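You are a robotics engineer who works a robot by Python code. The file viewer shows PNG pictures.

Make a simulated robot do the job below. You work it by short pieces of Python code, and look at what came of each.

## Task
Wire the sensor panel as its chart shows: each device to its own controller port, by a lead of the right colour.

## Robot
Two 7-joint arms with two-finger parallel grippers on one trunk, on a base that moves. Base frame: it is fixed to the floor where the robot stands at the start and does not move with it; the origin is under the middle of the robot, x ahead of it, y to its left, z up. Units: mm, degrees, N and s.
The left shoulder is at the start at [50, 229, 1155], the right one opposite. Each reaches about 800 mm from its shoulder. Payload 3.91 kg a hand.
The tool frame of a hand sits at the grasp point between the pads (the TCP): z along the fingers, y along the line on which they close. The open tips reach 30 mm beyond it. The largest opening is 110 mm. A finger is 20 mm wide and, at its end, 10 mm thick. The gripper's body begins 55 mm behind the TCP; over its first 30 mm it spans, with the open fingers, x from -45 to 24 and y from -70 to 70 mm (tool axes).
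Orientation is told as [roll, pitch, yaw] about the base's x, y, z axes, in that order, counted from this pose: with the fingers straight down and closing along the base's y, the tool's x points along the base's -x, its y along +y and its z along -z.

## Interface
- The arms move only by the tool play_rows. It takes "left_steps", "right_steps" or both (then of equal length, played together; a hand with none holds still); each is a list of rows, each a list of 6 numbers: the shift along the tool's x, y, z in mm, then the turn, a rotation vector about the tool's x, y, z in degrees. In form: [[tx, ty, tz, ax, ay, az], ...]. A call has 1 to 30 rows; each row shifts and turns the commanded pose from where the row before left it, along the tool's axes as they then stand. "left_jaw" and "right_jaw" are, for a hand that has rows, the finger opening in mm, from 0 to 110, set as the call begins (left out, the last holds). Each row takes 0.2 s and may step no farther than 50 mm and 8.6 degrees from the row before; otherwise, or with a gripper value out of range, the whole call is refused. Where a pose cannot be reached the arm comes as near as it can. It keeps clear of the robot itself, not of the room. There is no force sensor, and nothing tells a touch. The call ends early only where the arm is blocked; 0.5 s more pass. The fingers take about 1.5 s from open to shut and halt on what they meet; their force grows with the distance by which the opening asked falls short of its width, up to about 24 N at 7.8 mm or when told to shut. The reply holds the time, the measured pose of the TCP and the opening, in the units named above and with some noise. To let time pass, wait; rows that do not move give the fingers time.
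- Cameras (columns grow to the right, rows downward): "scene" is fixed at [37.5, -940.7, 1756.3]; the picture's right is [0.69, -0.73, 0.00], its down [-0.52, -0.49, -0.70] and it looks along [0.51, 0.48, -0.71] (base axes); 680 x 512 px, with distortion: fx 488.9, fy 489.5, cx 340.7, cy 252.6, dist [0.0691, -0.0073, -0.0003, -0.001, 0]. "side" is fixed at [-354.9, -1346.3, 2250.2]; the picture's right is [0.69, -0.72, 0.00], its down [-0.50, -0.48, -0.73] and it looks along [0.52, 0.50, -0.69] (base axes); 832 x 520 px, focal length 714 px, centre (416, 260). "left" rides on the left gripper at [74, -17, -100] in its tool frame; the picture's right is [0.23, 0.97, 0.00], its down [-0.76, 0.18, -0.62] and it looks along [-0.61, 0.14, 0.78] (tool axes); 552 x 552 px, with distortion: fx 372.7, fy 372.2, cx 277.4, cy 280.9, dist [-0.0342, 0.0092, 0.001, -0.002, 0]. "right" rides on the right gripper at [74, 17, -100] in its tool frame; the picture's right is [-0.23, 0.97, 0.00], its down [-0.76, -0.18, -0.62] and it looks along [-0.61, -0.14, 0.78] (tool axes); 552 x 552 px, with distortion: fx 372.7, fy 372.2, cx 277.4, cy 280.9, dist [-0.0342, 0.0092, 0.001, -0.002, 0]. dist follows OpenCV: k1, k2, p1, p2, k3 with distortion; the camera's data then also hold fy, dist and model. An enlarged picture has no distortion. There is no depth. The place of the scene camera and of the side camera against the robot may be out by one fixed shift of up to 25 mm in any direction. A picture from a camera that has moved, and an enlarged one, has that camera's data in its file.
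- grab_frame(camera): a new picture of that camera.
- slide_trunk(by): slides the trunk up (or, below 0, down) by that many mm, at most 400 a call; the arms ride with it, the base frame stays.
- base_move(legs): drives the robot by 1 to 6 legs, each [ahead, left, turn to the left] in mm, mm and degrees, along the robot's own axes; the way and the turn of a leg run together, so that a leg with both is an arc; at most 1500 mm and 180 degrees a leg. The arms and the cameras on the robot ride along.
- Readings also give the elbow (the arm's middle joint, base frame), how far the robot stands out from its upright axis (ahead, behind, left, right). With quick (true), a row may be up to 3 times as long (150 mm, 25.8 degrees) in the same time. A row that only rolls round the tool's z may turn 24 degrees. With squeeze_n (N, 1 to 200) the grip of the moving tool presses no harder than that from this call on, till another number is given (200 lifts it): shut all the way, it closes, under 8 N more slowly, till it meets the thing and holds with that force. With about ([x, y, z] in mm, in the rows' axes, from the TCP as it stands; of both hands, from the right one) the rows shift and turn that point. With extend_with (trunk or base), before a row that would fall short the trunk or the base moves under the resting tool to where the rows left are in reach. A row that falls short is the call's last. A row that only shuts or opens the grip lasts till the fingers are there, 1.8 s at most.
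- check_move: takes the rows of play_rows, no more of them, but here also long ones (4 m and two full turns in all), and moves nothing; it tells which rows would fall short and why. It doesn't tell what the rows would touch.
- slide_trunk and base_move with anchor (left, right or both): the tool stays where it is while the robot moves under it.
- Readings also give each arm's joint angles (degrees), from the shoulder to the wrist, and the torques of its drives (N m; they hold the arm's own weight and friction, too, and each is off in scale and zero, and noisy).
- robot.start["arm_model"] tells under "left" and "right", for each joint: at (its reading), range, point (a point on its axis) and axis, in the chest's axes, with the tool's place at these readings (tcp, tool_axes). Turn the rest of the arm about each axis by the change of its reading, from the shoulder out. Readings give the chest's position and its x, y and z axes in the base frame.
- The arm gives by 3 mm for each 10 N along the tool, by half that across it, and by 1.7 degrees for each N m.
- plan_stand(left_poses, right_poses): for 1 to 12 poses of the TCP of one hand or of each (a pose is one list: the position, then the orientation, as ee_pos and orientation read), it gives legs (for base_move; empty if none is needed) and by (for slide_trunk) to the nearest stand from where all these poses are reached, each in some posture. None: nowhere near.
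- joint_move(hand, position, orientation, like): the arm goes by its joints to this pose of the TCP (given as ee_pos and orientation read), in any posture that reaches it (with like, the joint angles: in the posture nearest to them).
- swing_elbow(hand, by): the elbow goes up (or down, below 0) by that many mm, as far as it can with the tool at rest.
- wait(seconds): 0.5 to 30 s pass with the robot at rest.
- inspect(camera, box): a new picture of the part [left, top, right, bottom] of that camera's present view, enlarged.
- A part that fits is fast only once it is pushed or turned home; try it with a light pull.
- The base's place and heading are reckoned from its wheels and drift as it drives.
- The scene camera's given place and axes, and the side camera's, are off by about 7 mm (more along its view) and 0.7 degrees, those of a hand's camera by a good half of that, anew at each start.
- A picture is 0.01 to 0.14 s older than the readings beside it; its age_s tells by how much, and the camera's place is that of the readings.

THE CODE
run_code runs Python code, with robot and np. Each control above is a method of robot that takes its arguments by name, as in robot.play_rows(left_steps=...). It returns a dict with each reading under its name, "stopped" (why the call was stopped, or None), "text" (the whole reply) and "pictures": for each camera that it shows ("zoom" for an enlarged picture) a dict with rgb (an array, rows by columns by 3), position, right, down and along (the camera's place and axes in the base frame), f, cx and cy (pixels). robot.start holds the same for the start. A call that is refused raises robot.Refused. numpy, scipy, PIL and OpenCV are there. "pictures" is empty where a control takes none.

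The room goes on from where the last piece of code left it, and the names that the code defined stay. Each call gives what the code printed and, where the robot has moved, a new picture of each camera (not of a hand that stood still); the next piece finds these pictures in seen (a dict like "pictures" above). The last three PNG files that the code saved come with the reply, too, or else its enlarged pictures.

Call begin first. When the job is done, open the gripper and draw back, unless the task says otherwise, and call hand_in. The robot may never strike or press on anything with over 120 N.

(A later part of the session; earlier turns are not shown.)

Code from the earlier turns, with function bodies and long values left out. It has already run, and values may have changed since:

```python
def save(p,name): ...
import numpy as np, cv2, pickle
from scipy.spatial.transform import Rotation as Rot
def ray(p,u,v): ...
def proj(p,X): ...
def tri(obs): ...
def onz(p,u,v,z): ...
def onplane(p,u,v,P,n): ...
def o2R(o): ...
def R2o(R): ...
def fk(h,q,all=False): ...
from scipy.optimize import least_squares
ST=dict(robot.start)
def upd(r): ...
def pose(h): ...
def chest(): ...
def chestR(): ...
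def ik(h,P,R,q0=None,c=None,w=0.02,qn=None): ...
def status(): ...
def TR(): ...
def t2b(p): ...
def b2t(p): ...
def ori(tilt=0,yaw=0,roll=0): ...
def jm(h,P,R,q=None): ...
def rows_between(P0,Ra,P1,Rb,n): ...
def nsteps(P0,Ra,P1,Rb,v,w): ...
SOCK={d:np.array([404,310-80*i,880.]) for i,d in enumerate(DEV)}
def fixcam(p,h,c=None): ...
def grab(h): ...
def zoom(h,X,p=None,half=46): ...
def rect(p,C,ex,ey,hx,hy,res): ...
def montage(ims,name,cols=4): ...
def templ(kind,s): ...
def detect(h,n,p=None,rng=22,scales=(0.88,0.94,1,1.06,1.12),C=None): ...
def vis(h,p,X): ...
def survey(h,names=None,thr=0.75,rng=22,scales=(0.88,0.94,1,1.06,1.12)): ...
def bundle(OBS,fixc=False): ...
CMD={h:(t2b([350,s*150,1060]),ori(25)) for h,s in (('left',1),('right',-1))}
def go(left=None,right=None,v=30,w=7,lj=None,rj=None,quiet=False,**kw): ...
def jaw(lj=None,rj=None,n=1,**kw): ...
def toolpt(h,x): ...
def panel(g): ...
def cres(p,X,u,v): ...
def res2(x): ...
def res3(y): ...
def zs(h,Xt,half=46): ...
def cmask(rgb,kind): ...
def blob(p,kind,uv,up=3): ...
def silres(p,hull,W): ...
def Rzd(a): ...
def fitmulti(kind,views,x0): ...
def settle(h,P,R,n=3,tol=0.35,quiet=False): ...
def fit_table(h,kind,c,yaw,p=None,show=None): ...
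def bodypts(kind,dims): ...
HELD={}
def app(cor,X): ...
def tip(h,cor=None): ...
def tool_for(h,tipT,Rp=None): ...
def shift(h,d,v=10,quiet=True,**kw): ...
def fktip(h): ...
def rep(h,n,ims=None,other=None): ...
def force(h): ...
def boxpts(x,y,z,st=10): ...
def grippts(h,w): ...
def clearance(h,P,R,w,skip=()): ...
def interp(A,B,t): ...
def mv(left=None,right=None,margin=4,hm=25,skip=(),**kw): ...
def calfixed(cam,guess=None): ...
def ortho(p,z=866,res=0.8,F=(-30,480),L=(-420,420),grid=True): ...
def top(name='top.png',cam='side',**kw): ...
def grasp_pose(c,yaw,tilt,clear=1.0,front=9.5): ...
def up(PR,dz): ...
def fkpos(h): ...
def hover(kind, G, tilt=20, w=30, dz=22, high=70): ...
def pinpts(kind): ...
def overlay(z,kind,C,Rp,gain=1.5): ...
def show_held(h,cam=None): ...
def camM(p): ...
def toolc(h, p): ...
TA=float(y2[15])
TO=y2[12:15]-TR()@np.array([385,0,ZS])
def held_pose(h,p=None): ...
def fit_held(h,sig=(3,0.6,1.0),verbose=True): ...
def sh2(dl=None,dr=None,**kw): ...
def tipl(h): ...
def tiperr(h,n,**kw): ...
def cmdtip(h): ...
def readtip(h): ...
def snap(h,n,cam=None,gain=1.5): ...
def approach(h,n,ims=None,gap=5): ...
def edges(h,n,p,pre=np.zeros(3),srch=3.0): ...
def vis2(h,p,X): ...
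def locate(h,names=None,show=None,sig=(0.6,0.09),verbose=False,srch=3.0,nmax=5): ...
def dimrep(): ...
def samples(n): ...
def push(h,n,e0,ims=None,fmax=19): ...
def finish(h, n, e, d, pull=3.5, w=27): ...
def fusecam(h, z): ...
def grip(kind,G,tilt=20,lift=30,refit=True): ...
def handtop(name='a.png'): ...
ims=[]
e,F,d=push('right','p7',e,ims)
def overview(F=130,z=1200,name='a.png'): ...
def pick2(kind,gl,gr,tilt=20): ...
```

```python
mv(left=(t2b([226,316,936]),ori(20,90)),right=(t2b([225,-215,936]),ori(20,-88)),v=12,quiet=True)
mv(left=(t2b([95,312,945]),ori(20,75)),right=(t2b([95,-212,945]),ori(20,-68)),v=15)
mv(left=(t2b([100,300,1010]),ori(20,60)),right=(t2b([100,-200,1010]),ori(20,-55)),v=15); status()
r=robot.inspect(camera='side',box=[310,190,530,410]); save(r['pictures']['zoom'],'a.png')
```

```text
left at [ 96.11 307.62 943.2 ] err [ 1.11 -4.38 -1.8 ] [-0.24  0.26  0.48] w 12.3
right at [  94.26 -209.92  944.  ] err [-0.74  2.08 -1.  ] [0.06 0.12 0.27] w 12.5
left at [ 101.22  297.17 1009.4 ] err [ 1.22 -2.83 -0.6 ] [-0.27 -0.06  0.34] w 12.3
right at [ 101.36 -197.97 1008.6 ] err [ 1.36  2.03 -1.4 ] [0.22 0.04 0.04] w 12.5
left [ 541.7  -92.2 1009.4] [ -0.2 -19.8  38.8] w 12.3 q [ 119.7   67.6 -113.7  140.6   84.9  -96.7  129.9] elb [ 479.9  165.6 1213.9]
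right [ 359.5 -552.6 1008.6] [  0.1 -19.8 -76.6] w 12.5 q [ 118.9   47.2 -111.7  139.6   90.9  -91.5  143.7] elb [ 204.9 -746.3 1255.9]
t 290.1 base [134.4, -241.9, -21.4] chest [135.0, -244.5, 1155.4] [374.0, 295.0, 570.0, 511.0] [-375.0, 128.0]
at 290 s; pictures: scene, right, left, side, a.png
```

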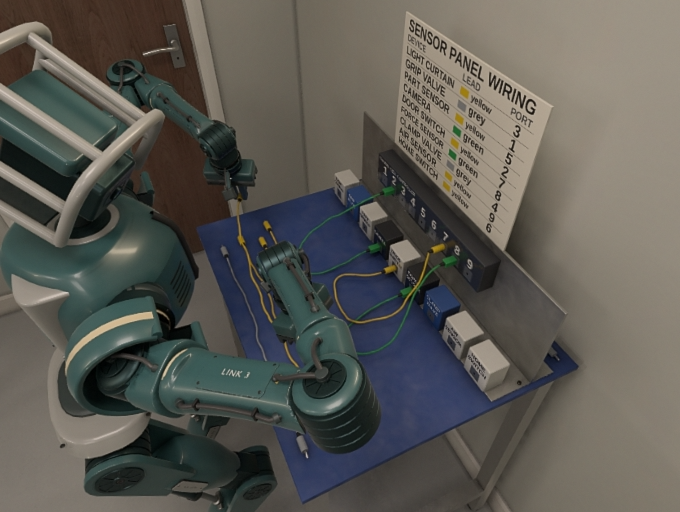

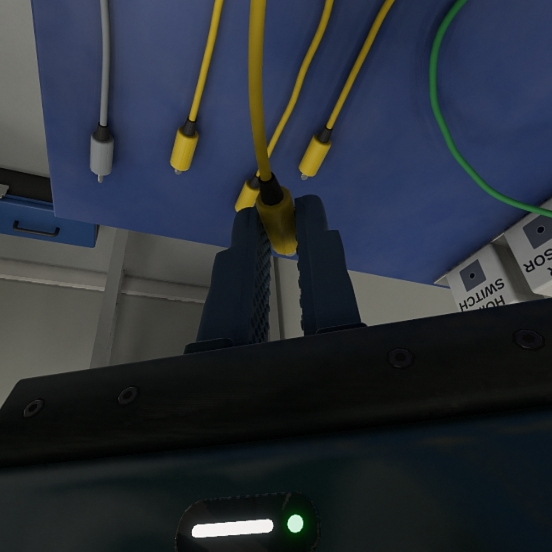

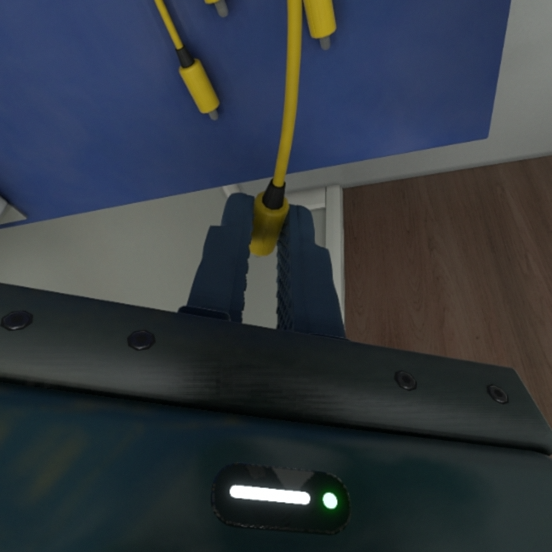

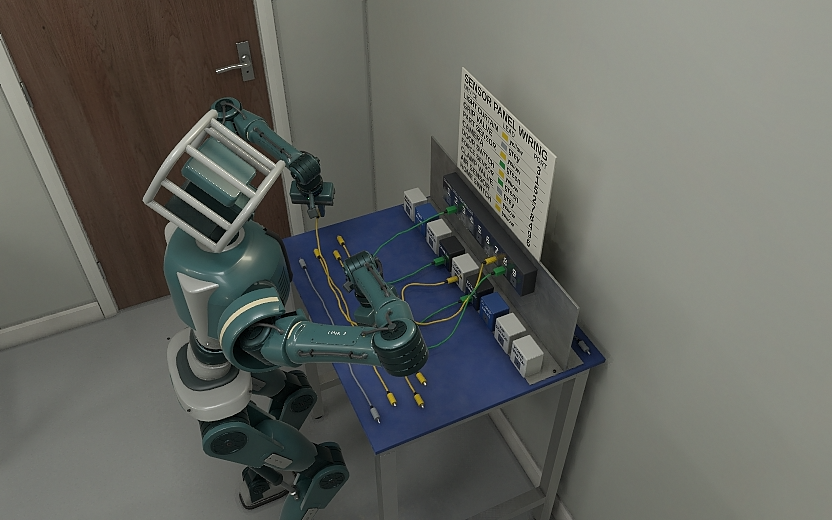

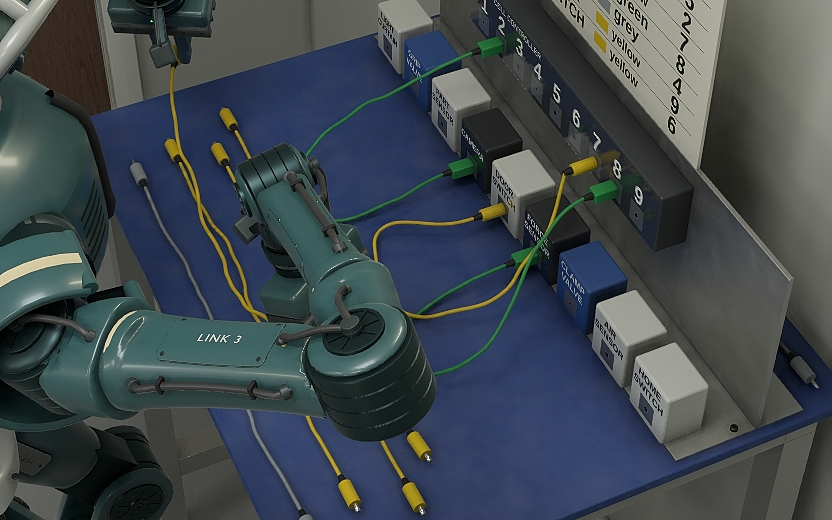

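```python
mv(left=(t2b([180,270,1080]),ori(20,20)),right=(t2b([170,-120,1090]),ori(20,-20)),v=20,quiet=True)
mv(left=(t2b([280,260,980]),ori(20,0)),right=(t2b([190,-90,1060]),ori(20,-10)),v=20,quiet=True)
ims=[cv2.resize(fit_held('left'),(368,368))]
mv(left=tool_for('left',SOCK['part']+[-50,90,5]),v=15,quiet=True)
mv(left=tool_for('left',SOCK['part']+[-45,0,3]),right=(t2b([190,-120,1060]),ori(20,-10)),v=10,quiet=True)
e=approach('left','part',ims); montage(ims,'a.png'); status()
```

```text
left held [-0.92 -0.11 28.09] delta [-0.09 -0.1  -0.08  0.01 -0.03] cost 2.6
left locate {'part': 14, 'camera': 14, 'grip': 24, 'light': 21} [ 0.09 -1.11  0.34] [-0.05 -0.    0.04] rms 0.08 of 96
 far [-20.43  -3.45   0.33] ang [-0.42  0.14  0.43]
 near [-4.66 -0.65  0.03] {'part': 11, 'camera': 14, 'grip': 27, 'light': 14} cmd [-6.57  2.41 -0.23]
left [ 720.6 -311.1  912.8] [ -0.4 -19.  -21.2] w 12.3 q [  97.1   31.  -111.5   87.4   80.1  -62.    60.9] elb [ 570.3  -14.9 1181.5]
right [ 472.2 -510.8 1058.8] [  0.2 -19.9 -31.6] w 12.5 q [ 116.8   38.5 -102.   122.2   90.4  -84.1   92.8] elb [ 247.  -724.6 1264.4]
t 301.3 base [134.4, -241.9, -21.4] chest [134.5, -242.6, 1152.9] [594.0, 295.0, 444.0, 470.0] [-375.0, 128.0]
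at 301 s; pictures: scene, right, left, side, a.png
```

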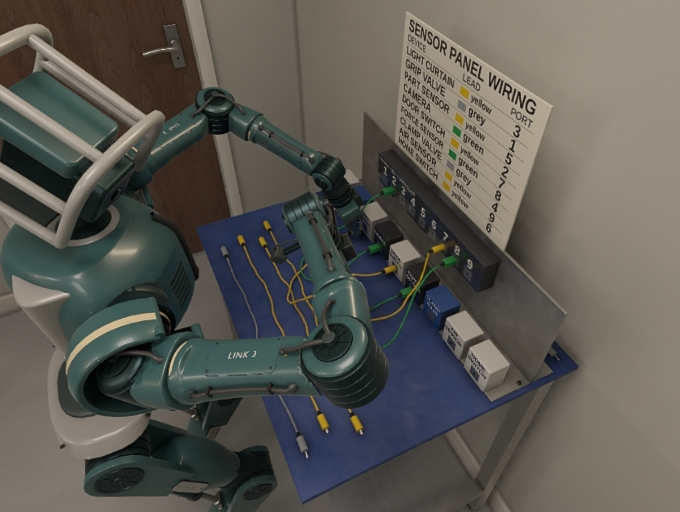

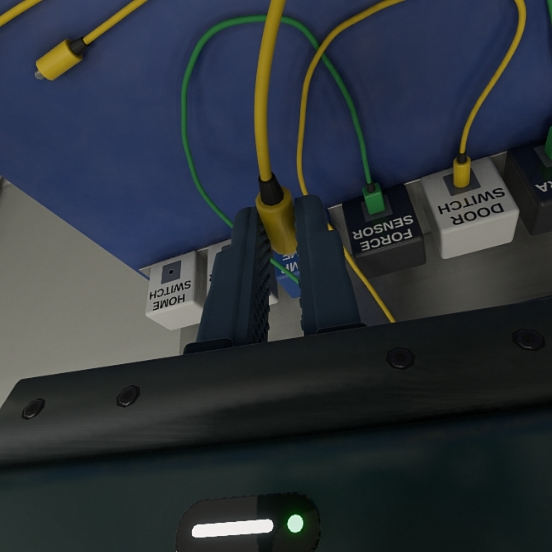

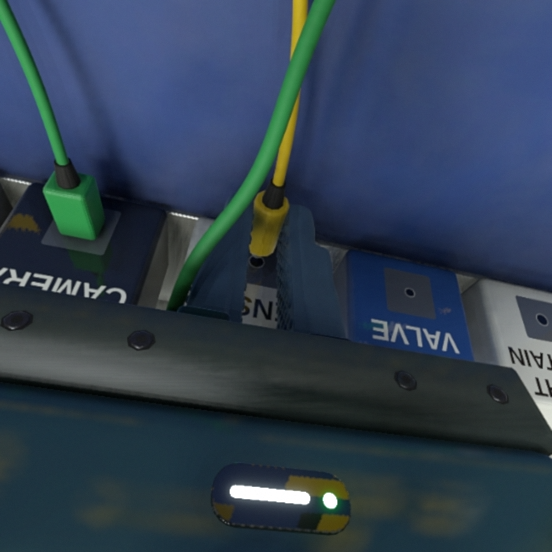

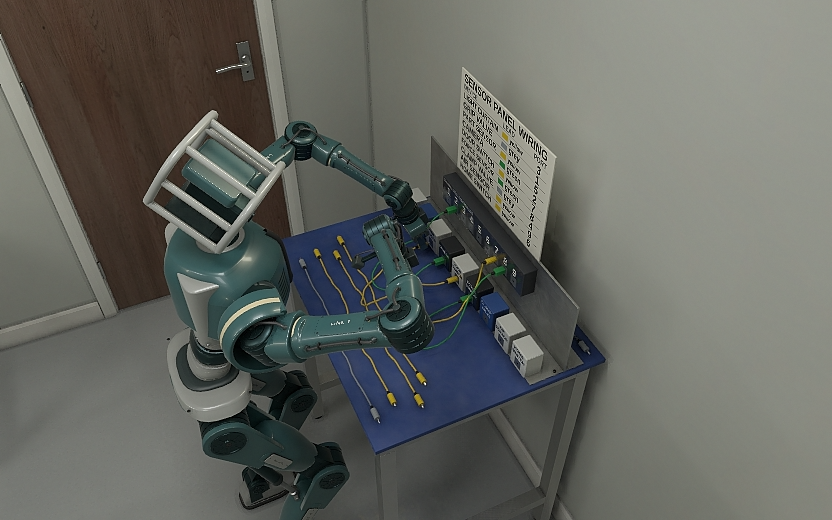

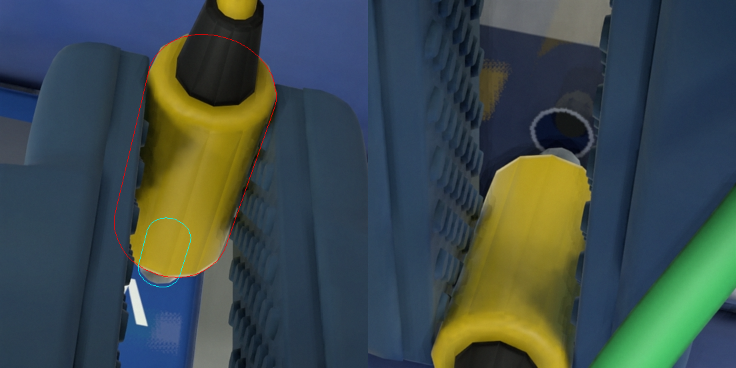

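```python
ims=[]; e,F,d=push('left','part',e,ims)
assert e[0]>7.3 and finish('left','part',e,d,pull=2.0,w=24)
sh2(dl=[-25,70,25],v=12,quiet=True)
mv(left=(t2b([250,280,1100]),ori(20,0)),v=20,quiet=True)
mv(right=(t2b([280,-10,1100]),ori(20,0)),v=20,quiet=True)
mv(right=tool_for('right',SOCK['p5']-[60,0,-5]),v=20,quiet=True)
ims.append(cv2.resize(fit_held('right'),(368,368)))
e=approach('right','p5',ims); montage(ims,'a.png'); status()
```

```text
push -1.7 vis [-2.4  -0.91 -0.08] 63 read [-2.68 -0.69 -0.85] F [-0.08  0.17  0.22]
 push 1.3 vis [-0.09 -0.05 -0.05] 56 read [-0.5   0.31 -0.11] F [ 2.65 -1.05 -0.97]
 push 4.3 vis [ 1.62 -0.03 -0.09] 46 read [ 2.23  0.25 -1.02] F [ 4.73 -1.48 -0.62]
 push 7.3 vis [ 3.2  -0.05 -0.07] 42 read [ 2.72  0.21 -0.53] F [ 8.7  -2.58 -1.27]
 push 10.3 vis [ 6.22  0.06 -0.08] 38 read [ 6.1   0.43 -0.53] F [10.13 -2.66 -1.87]
 push 12.3 vis [ 7.6   0.01 -0.04] 41 read [7.68 0.05 0.41] F [10.05 -1.89 -1.79]
 push 14.3 vis [ 8.04  0.04 -0.02] 41 read [8.04 0.07 0.4 ] F [12.81 -1.97 -1.86]
 push 16.3 vis [ 8.13  0.01 -0.07] 41 read [ 7.81  1.11 -0.17] F [17.44 -2.28 -1.91]
 push 18.3 vis [ 8.42  0.01 -0.12] 42 read [ 7.92  1.03 -0.25] F [21.89 -3.77 -3.03]
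 pull: depth [8.41 0.04 0.38] F [-4.61 -1.92  0.47]
 press: depth [8.45 0.02 0.31] F [ 9.27 -2.82 -1.49]
widths 24.4 12.5
right held [ 3.33  0.1  25.22] delta [-0.53  0.21  0.24 -0.76 -0.15] cost 3.4
right locate {'p5': 12, 'p4': 20, 'p6': 9, 'p3': 22, 'p7': 7} [ 0.55 -0.74  0.08] [-0.01 -0.07  0.03] rms 0.11 of 109
 far [-21.85   1.47  -0.54] ang [ 0.07 -0.4   0.08]
 near [-5.    0.39 -0.27] {'p5': 9, 'p4': 17, 'p6': 18, 'p3': 19, 'p7': 10} cmd [-5.15 -1.03  0.38]
left [ 673.2 -165.6 1098.5] [ -0.2 -20.1 -21.6] w 24.4 q [ 119.8   59.5 -103.6  110.4   93.1  -83.1   49.9] elb [ 500.5  136.1 1238.4]
right [ 722.2 -482.7 1036.1] [  0.3 -19.1 -21.6] w 12.5 q [ 101.4    1.7 -100.7   50.4   91.2  -76.5   49.6] elb [ 386.5 -575.8 1212.4]
t 323.9 base [134.4, -241.9, -21.4] chest [134.6, -245.1, 1156.9] [657.0, 295.0, 553.0, 295.0] [-375.0, 128.0]
at 324 s; pictures: scene, right, left, side, a.png
```

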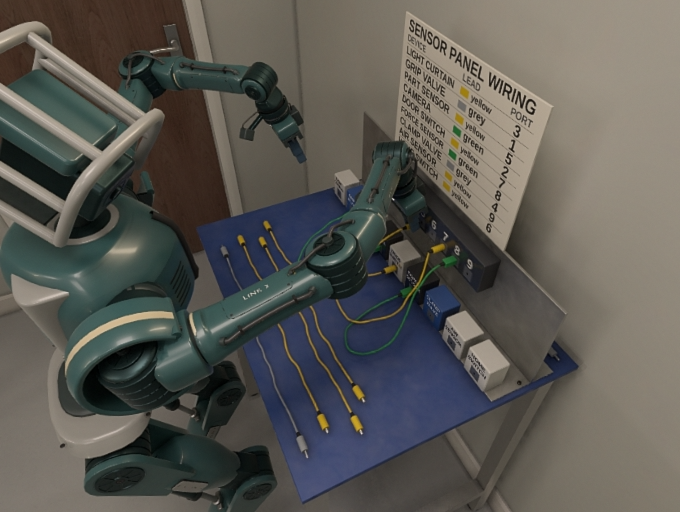

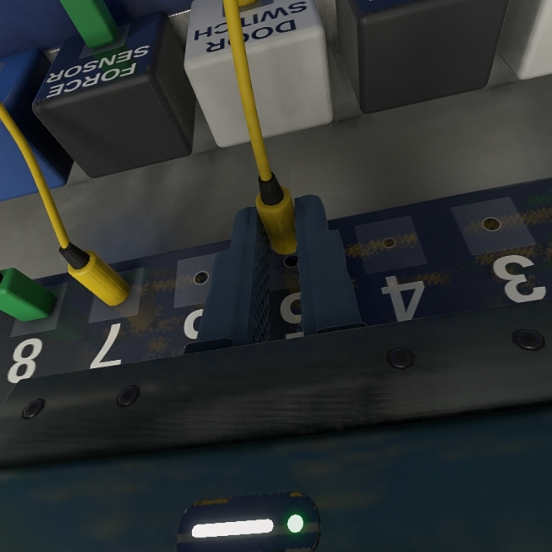

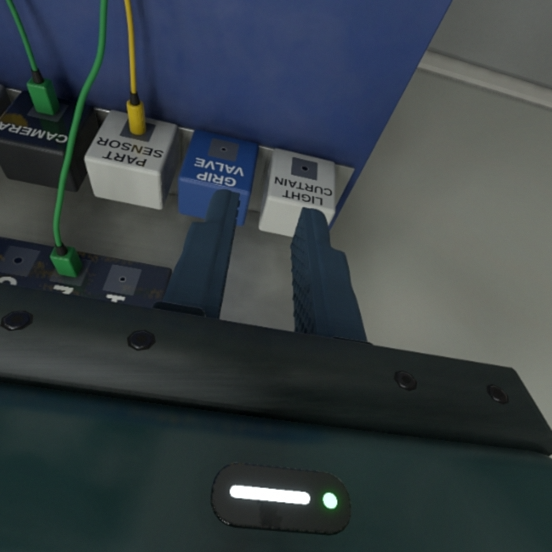

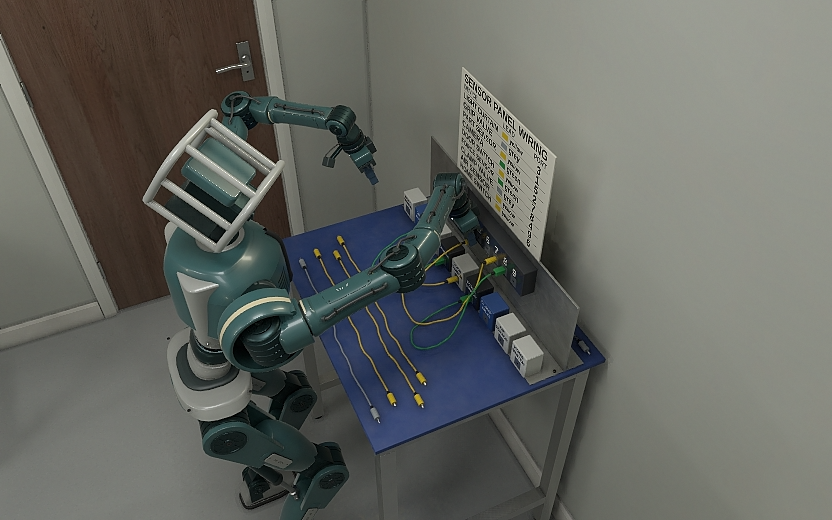

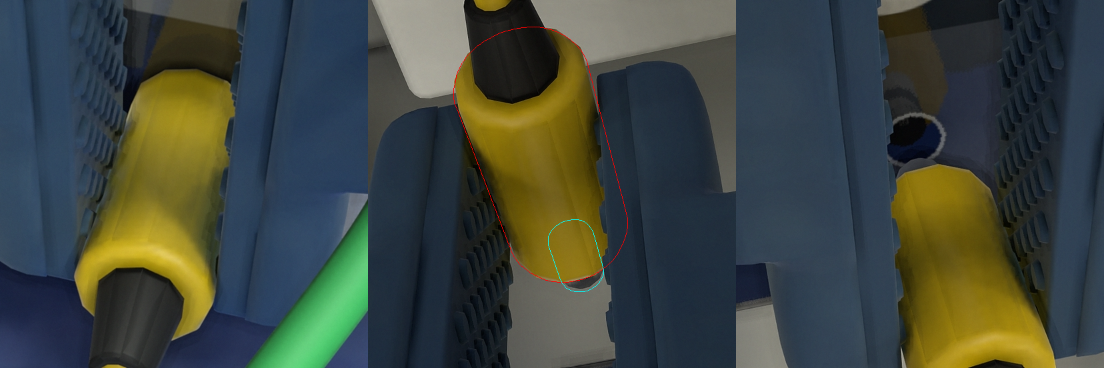

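```python
ims=[]; e,F,d=push('right','p5',e,ims,fmax=14)
assert e[0]>6.5
shift('right',[e[0]-d+1,0,0],v=3); jaw(rj=21)
shift('right',[-6,0,0],v=3); ims.append(snap('right','p5'))
P,R,u=locate('right',verbose=True)
C=R.T@(t2b(SOCK['p5']-[14.2,0,0])-P); print('expected in tool',C); C[1]=0; HELD['right']['c']=C
jaw(rj=0); upd(robot.wait(seconds=0.5)); ims.append(cv2.resize(fit_held('right'),(368,368)))
e,u,_=tiperr('right','p5'); print(e)
e,F,d=push('right','p5',e,ims); montage(ims,'a.png')
```

```text
push -2.0 vis [-1.59  0.12  0.04] 68 read [-1.25  1.26 -1.  ] F [ 0.75  0.41 -1.43]
 push 1.0 vis [0.24 0.15 0.5 ] 73 read [-0.84 -0.23 -0.74] F [ 1.82  0.76 -2.16]
 push 4.0 vis [2.08 0.06 0.58] 73 read [ 2.35 -0.15 -1.79] F [ 4.65  0.31 -2.7 ]
 push 7.0 vis [3.3  0.13 0.59] 71 read [ 2.64  0.05 -0.18] F [ 6.82  0.96 -2.33]
 push 10.0 vis [4.34 0.11 0.49] 68 read [4.5  0.11 0.02] F [10.13  0.71 -2.37]
 push 12.0 vis [8.31 0.14 0.53] 69 read [8.41 0.79 0.17] F [ 8.5   0.55 -2.66]
 push 14.0 vis [8.35 0.15 0.51] 62 read [8.46 0.77 0.22] F [10.41  0.56 -2.55]
 push 16.0 vis [8.42 0.15 0.47] 61 read [8.47 0.84 0.23] F [14.13  1.55 -1.68]
widths 24.4 20.2
right locate {'p5': 3, 'p6': 18, 'p4': 15, 'p7': 6, 'p3': 20} [ 0.37  0.18 -0.  ] [-0.01 -0.08  0.06] rms 0.09 of 117
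expected in tool [-1.06  0.07 26.81]
widths 24.4 12.7
right held [-1.72  0.08 26.48] delta [ 0.51  0.08  0.53 -1.25 -0.19] cost 4.6
[8.   0.07 1.14]
 push 11.0 vis [8.06 0.09 1.08] 66 read [ 9.23 -0.76  0.21] F [5.78 1.18 0.78]
 push 13.0 vis [8.17 0.08 1.01] 62 read [ 9.33 -0.7   0.18] F [10.3   1.66  1.15]
 push 15.0 vis [8.12 0.13 1.06] 67 read [7.76 0.29 0.58] F [12.46  1.43  1.22]
 push 17.0 vis [8.06 0.1  1.12] 70 read [7.72 0.32 0.51] F [17.36  1.79 -0.08]
 push 19.0 vis [8.06 0.1  1.1 ] 67 read [7.82 0.34 0.5 ] F [19.11  2.77  0.54]
at 337 s; pictures: scene, right, side, a.png
```

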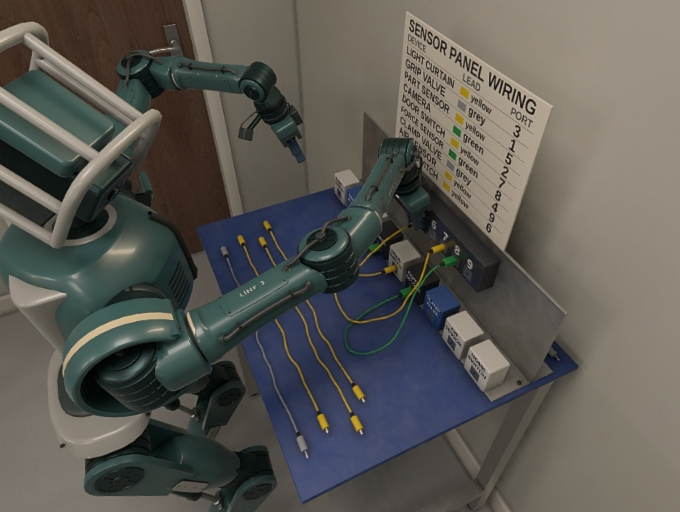

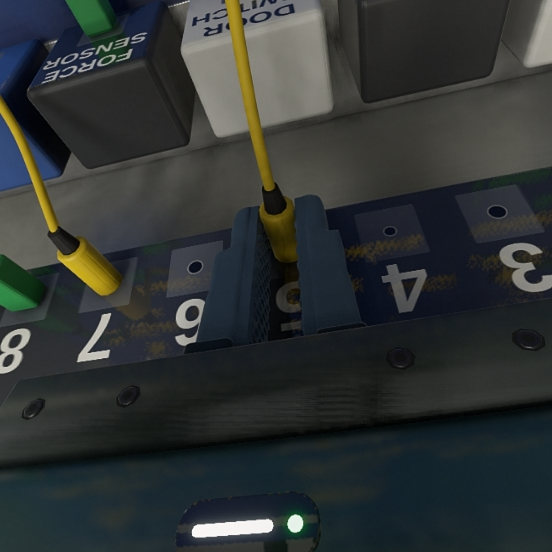

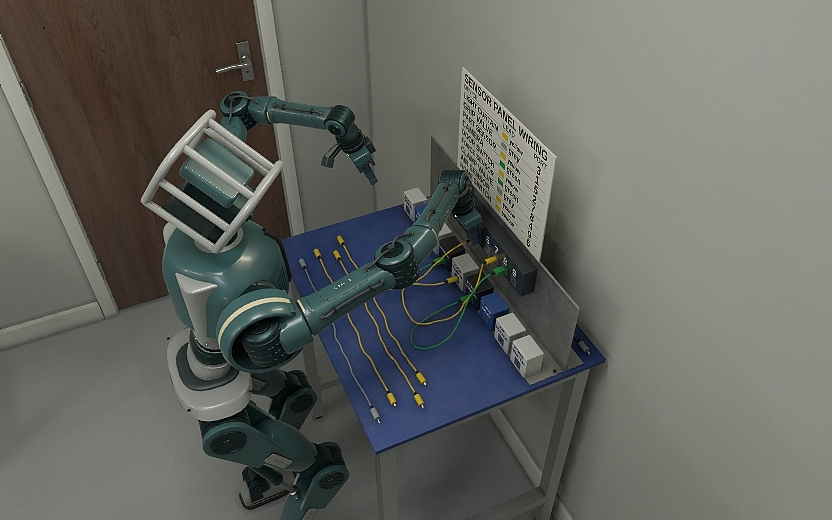

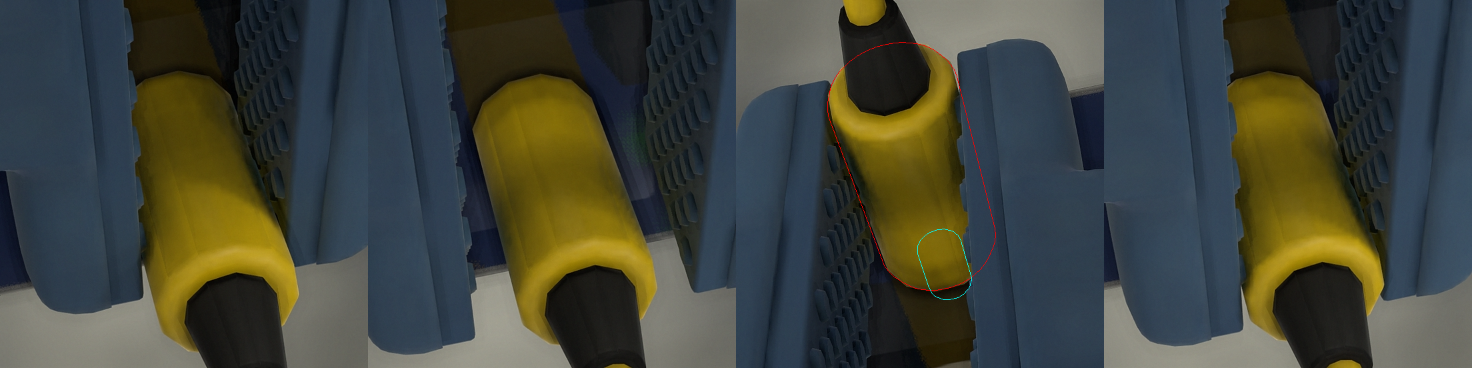

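```python
assert finish('right','p5',e,d,pull=2.0,w=24)
mv(right=(t2b([330,-30,1160]),ori(15,0)),v=20,quiet=True)
overview(F=100)
def check(**T):
    a={h+'_steps':rows_between(*CMD[h],*t,max(4,min(20,nsteps(*CMD[h],*t,40,10)))) for h,t in T.items()}
    print(robot.check_move(**a)['text'])
check(left=grasp_pose((28,257),90,20),right=grasp_pose((22,-292),-90,20))
for dz in(0,60,120):
    for h,g,y in(('left',(28,257),90),('right',(22,-292),-90)):
        print(dz,h,*ik(h,*grasp_pose(g,y,20),c=(chest()[0]+[0,0,dz],chestR()),qn=np.array([40,35,-50,100,50,-90,140.])))
```

```text
pull: depth [8.   0.08 1.14] F [-3.19  0.32  0.61]
 press: depth [8.05 0.12 1.1 ] F [7.38 0.97 0.94]
widths 24.4 23.8
left hand would fall short: row 7, 8, 9, 10 (row 7: joint 4 at its end (1 is at the shoulder); short by 17.0 mm and 5.0 degrees; another posture of the arm reaches the last pose; with extend_with the robot looks for a place from which the rows are in reach)
right hand would fall short: row 6, 7, 8, 9, 10 (row 6: joint 4 at its end (1 is at the shoulder); short by 18.0 mm and 5.0 degrees; the last pose is in reach with the trunk moved by 50.0 mm; with extend_with the robot looks for a place from which the rows are in reach)
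0 left [  55.9    56.93  -76.56  142.     65.84 -113.    170.  ] 16.690662721505237
0 right [  88.43   65.32 -111.91  142.     71.    -97.47  170.  ] 20.870409836696847
60 left [  41.13   53.89  -75.65  139.22   48.54 -113.    169.47] 0.0023811898874001175
60 right [  16.13   61.05  -49.15  141.64   41.22 -113.    154.56] 0.002228351372976687
120 left [  16.11   47.63  -58.37  131.25   29.27 -113.    154.93] 0.001419925665991185
120 right [  -4.05   49.27  -35.2   133.41   22.7  -110.83  140.17] 0.0017733184927024254
at 348 s; pictures: scene, right, left, side, a.png
```

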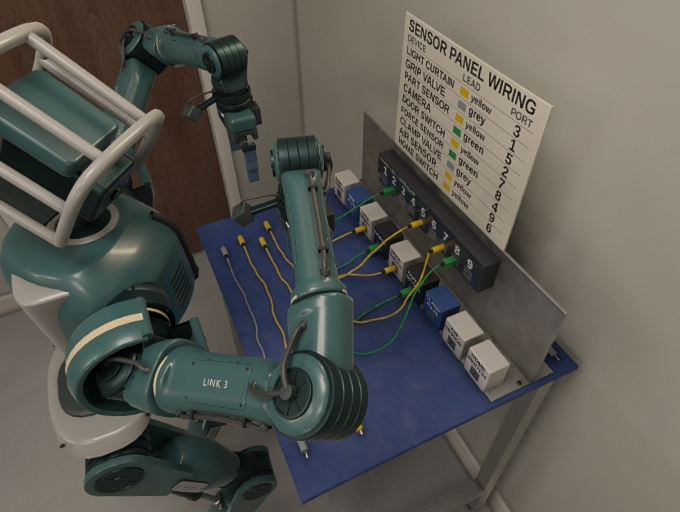

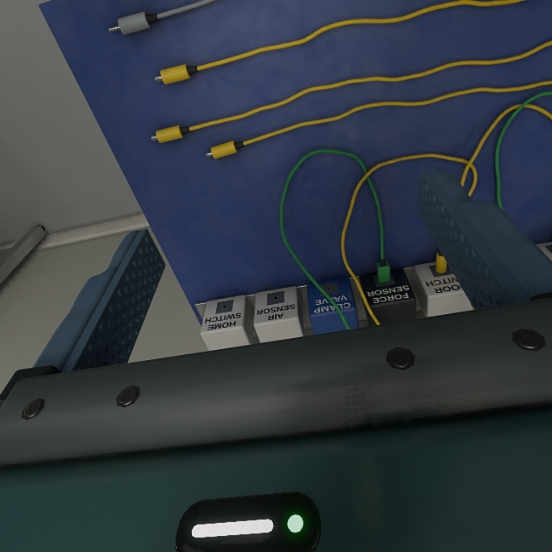

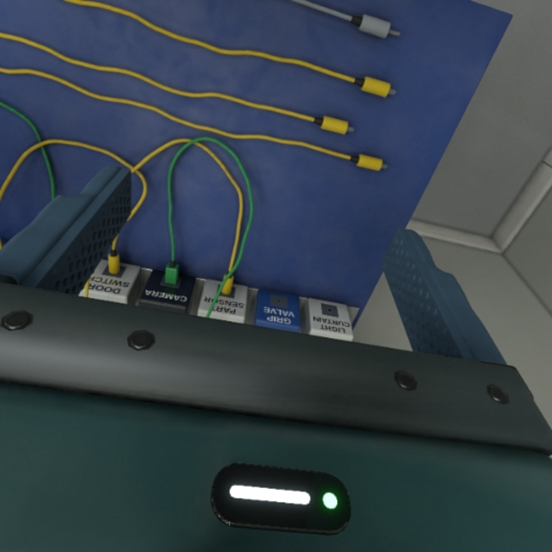

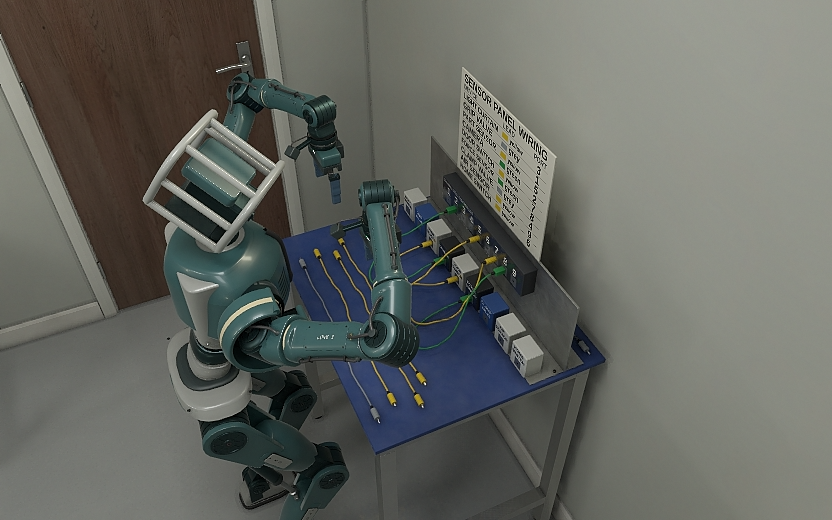

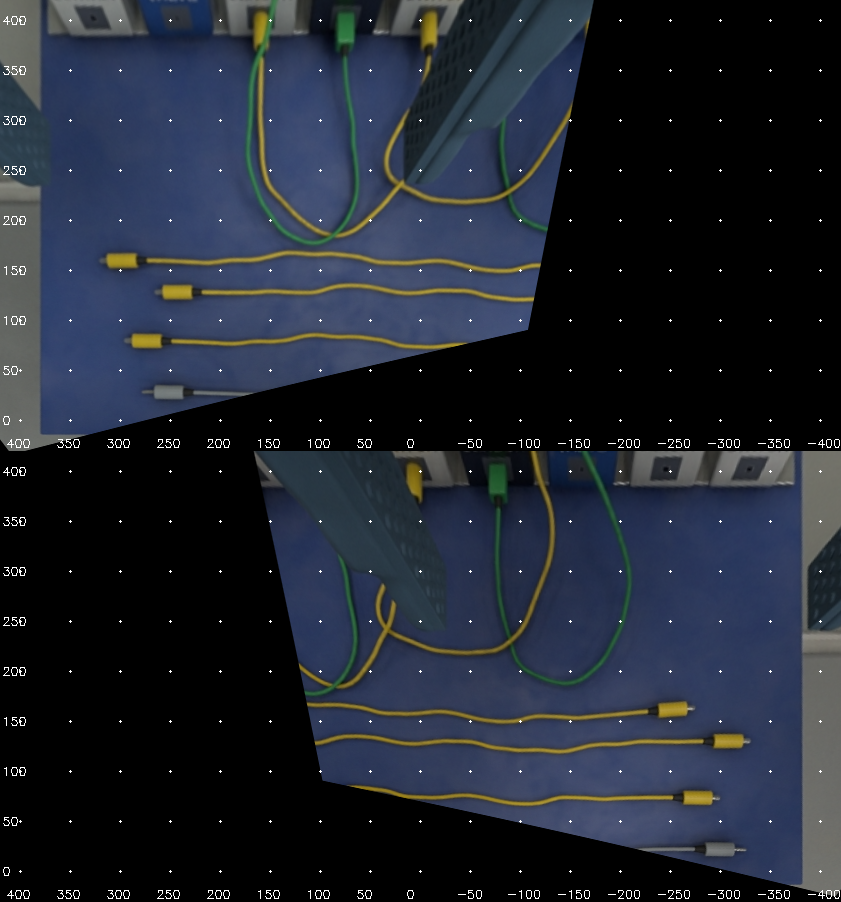

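```python
def panelfit(hands=('left','right'),srch=6,apply=True,nmax=7):
    # fit x,y,yaw of the panel in the base frame from the edge samples of the hand cameras
    global TO,TA
    D=[]; nf=TR()[:,0]; piv=t2b([400,0,0])
    for h in hands:
        p=grab(h); Pc,_=toolc(h,p); m=0.4*(pose(h)[0]-Pc); c1=fixcam(p,h)['position']+m; E=[]
        ns=[n for n in SOCK if vis2(h,p,t2b(SOCK[n]))]; ns=sorted(ns,key=lambda n:np.linalg.norm(t2b(SOCK[n])-Pc))[:nmax]
        for n in ns: E+=edges(h,n,p,m,min(srch,5.5))[0]
        if len(E)>8: D.append((c1,np.array([e['X'] for e in E]),np.array([e['N'] for e in E]),np.array([np.r_[e['s'],e['s']][:2] if len(e['s'])<2 else e['s'] for e in E])))
    def rr(x):
        out=[]
        for k,(c1,X,N,Sx) in enumerate(D):
            y=x[3+6*k:9+6*k]; Rc=Rzd(x[2]); o=Rc@(c1-piv)+piv+TR()@[x[0],x[1],0]+y[:3]; Rc=Rot.from_rotvec(np.radians(y[3:])).as_matrix()@Rc; res=[]
            for j in(0,1):
                d=(X+Sx[:,j:j+1]*N-c1)@Rc.T; Y=o+d*(((X-o)@nf)/(d@nf))[:,None]; res.append(((Y-X)*N).sum(1))
            res=np.array(res); out.append(res[np.abs(res).argmin(0),np.arange(len(X))])
        return np.concatenate(out)
    z6=np.zeros(6*len(D)); g=np.arange(-srch,srch+.01,0.75)
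    best=max((np.exp(-(rr(np.r_[a,b,c,z6])/0.9)**2).sum(),a,b,c) for a in g for b in g for c in(-0.6,-0.3,0,0.3,0.6))
    x=np.r_[best[1:],z6]; sg=np.tile([.55,.55,.55,.08,.08,.08],len(D))
    for sc in(1.0,0.5,0.25,0.12):
        def f(x):
            r=rr(x); return np.r_[np.sign(r)*np.sqrt(np.log1p((r/sc)**2))*sc/0.14,x[:3]/[10,10,1],x[3:]/sg]
        x=least_squares(f,x).x
    r=rr(x); inl=np.abs(r)<0.3; print('panelfit',x[:3],'inliers',inl.sum(),'of',len(r),'per-cam',x[3:])
    if apply and inl.sum()>0.35*len(r):
        Ri=Rzd(-x[2]); TO=Ri@(TO-piv-TR()@[x[0],x[1],0])+piv; TA=TA-x[2]
    return x,inl.mean()
def base(ahead=0,left=0,turn=0,**kw):
    b0=np.array(ST['robot x, y, heading']); r=upd(robot.base_move(legs=[[ahead,left,turn]],**kw)); upd(robot.wait(seconds=0.5))
    for h in CMD: CMD[h]=pose(h)
    b=ST['robot x, y, heading']; print('base in table frame',b2t([b[0],b[1],0])[:2],round(b[2]-TA,2))
def base_to(F,L,A=0,**kw):
    b=ST['robot x, y, heading']; d=Rzd(-b[2])@(t2b([F,L,0])-np.array([b[0],b[1],0])); base(float(d[0]),float(d[1]),float(TA+A-b[2]),**kw)
mv(left=(t2b([260,220,1120]),ori(25,0)),right=(t2b([260,-220,1120]),ori(25,0)),v=25,quiet=True); upd(robot.wait(seconds=0.5))
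panelfit(srch=3,apply=False)
b=ST['robot x, y, heading']; print(b2t([b[0],b[1],0]),b[2]-TA)
base_to(-330,0); panelfit(); panelfit(srch=2)
```

```text
panelfit [-0.45 -0.56  0.02] inliers 223 of 292 per-cam [ 0.22  0.46  0.4  -0.02 -0.06  0.   -0.22 -0.46  0.17  0.09 -0.12  0.  ]
[-222.34    8.01    0.  ] 0.20733422043435823
base in table frame [-329.17   -2.79] 0.11
panelfit [-1.55 -0.6   0.06] inliers 264 of 340 per-cam [ 0.11  0.11 -0.01 -0.05  0.01  0.   -0.11 -0.11  0.1  -0.05 -0.02  0.01]
panelfit [ 0.14 -0.1   0.01] inliers 269 of 327 per-cam [ 0.18 -0.06  0.04 -0.02  0.02  0.03 -0.17  0.06  0.1  -0.05 -0.02  0.  ]
at 352 s; pictures: scene, right, left, side, 1525_zoom.png, 1526_zoom.png, 1527_zoom.png
```

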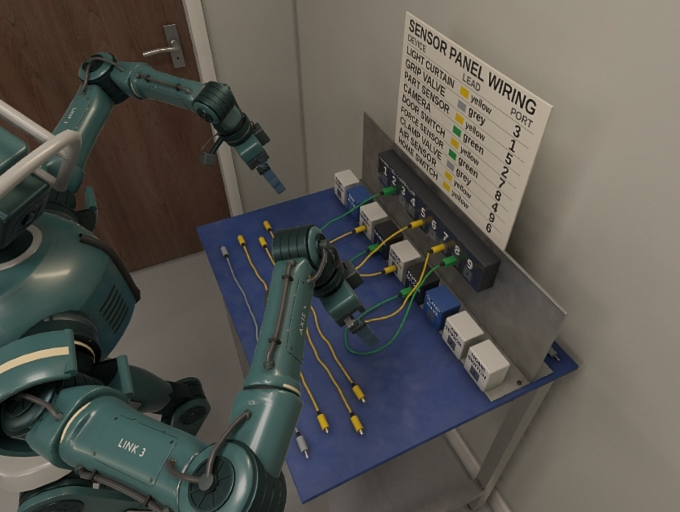

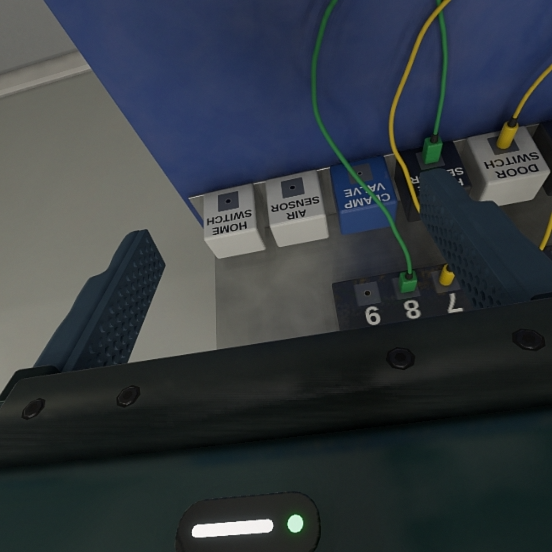

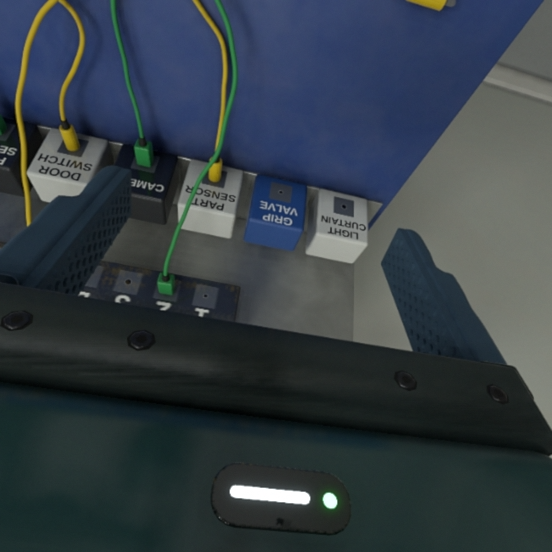

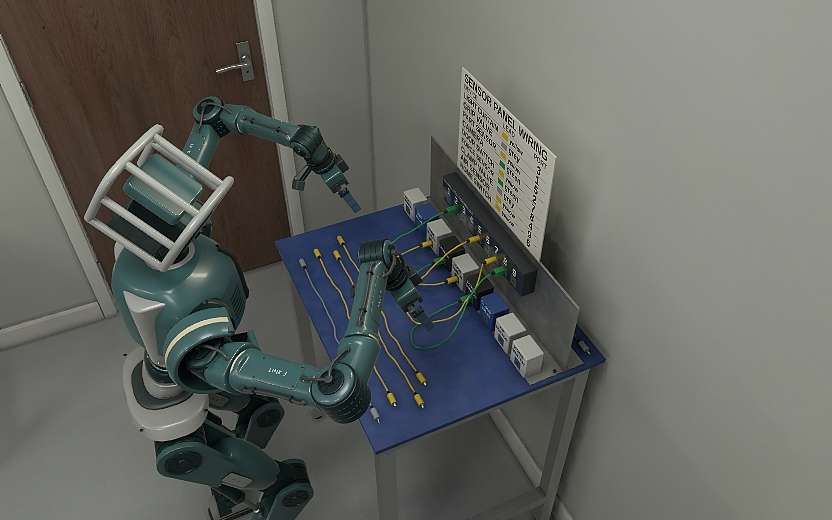

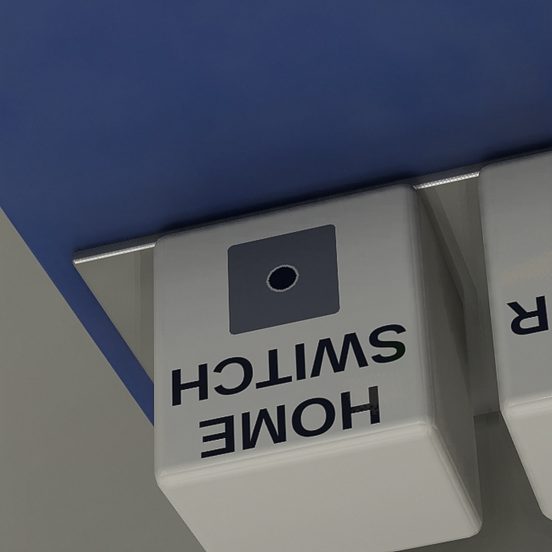

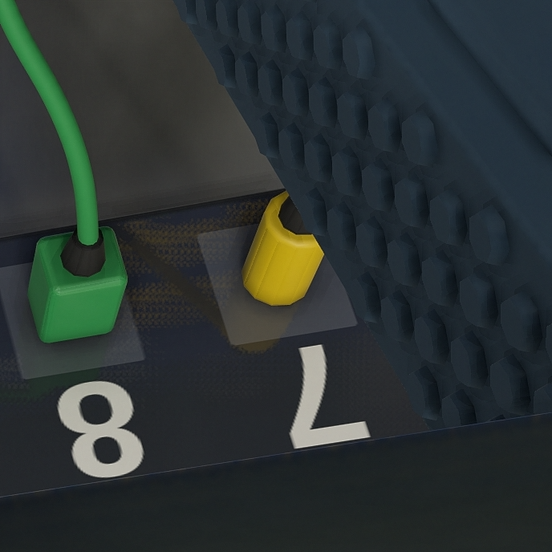

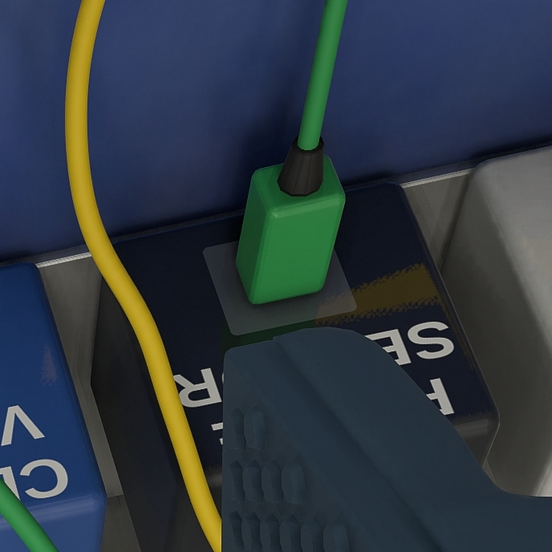

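```python
gl,gr=(28,251,90),(22,-299,-90)
mv(left=(t2b([60,240,1040]),ori(20,70)),right=(t2b([60,-290,1040]),ori(20,-70)),lj=30,rj=30,v=25,quiet=True)
mv(left=up(grasp_pose(gl[:2],90,20),22),right=up(grasp_pose(gr[:2],-90,20),22),v=15); status()
ims=[]
for h,g in(('left',gl),('right',gr)):
    z=zs(h,[g[0],g[1],867.5],half=56); a=cv2.GaussianBlur(z['rgb'].astype(np.float32),(0,0),1.5); S_=a.sum(2)+12
    ims+=[z['rgb'],cv2.applyColorMap(np.clip((a[...,2]-a[...,0])/S_*800,0,255).astype(np.uint8),cv2.COLORMAP_JET)[...,::-1]]
    print(a[276,276],a[276,100],a[150,290])
montage(ims,'a.png',2)
```

```text
left at [ 28.11 238.18 915.  ] err [ 0.11 -2.66 -0.11] [ 0.    0.09 -0.19] w 29.4
right at [  24.51 -286.97  916.2 ] err [2.51 1.87 1.09] [-0.1   0.09  0.04] w 30.4
left [ 454.  -119.7  915. ] [  0.1 -20.   68.1] w 29.4 q [ 105.7   46.3 -120.7  124.7   83.3  -87.6  166.6] elb [ 444.6   96.  1207. ]
right [ 256.7 -606.4  916.2] [  -0.1  -20.1 -111.6] w 30.4 q [  97.6   58.3 -111.4  126.9   77.   -94.4  159.3] elb [  69.4 -744.1 1171.1]
t 357.8 base [31.1, -212.6, -21.5] chest [32.2, -211.1, 1153.5] [414.0, 295.0, 510.0, 548.0] [-375.0, 128.0]
[65.07 69.33 69.86] [27.95 39.62 68.1 ] [18.69 19.05 19.43]
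[69.95 72.26 73.52] [50.66 59.21 87.72] [41.41 44.64 51.48]
at 358 s; pictures: scene, right, left, side, a.png
```

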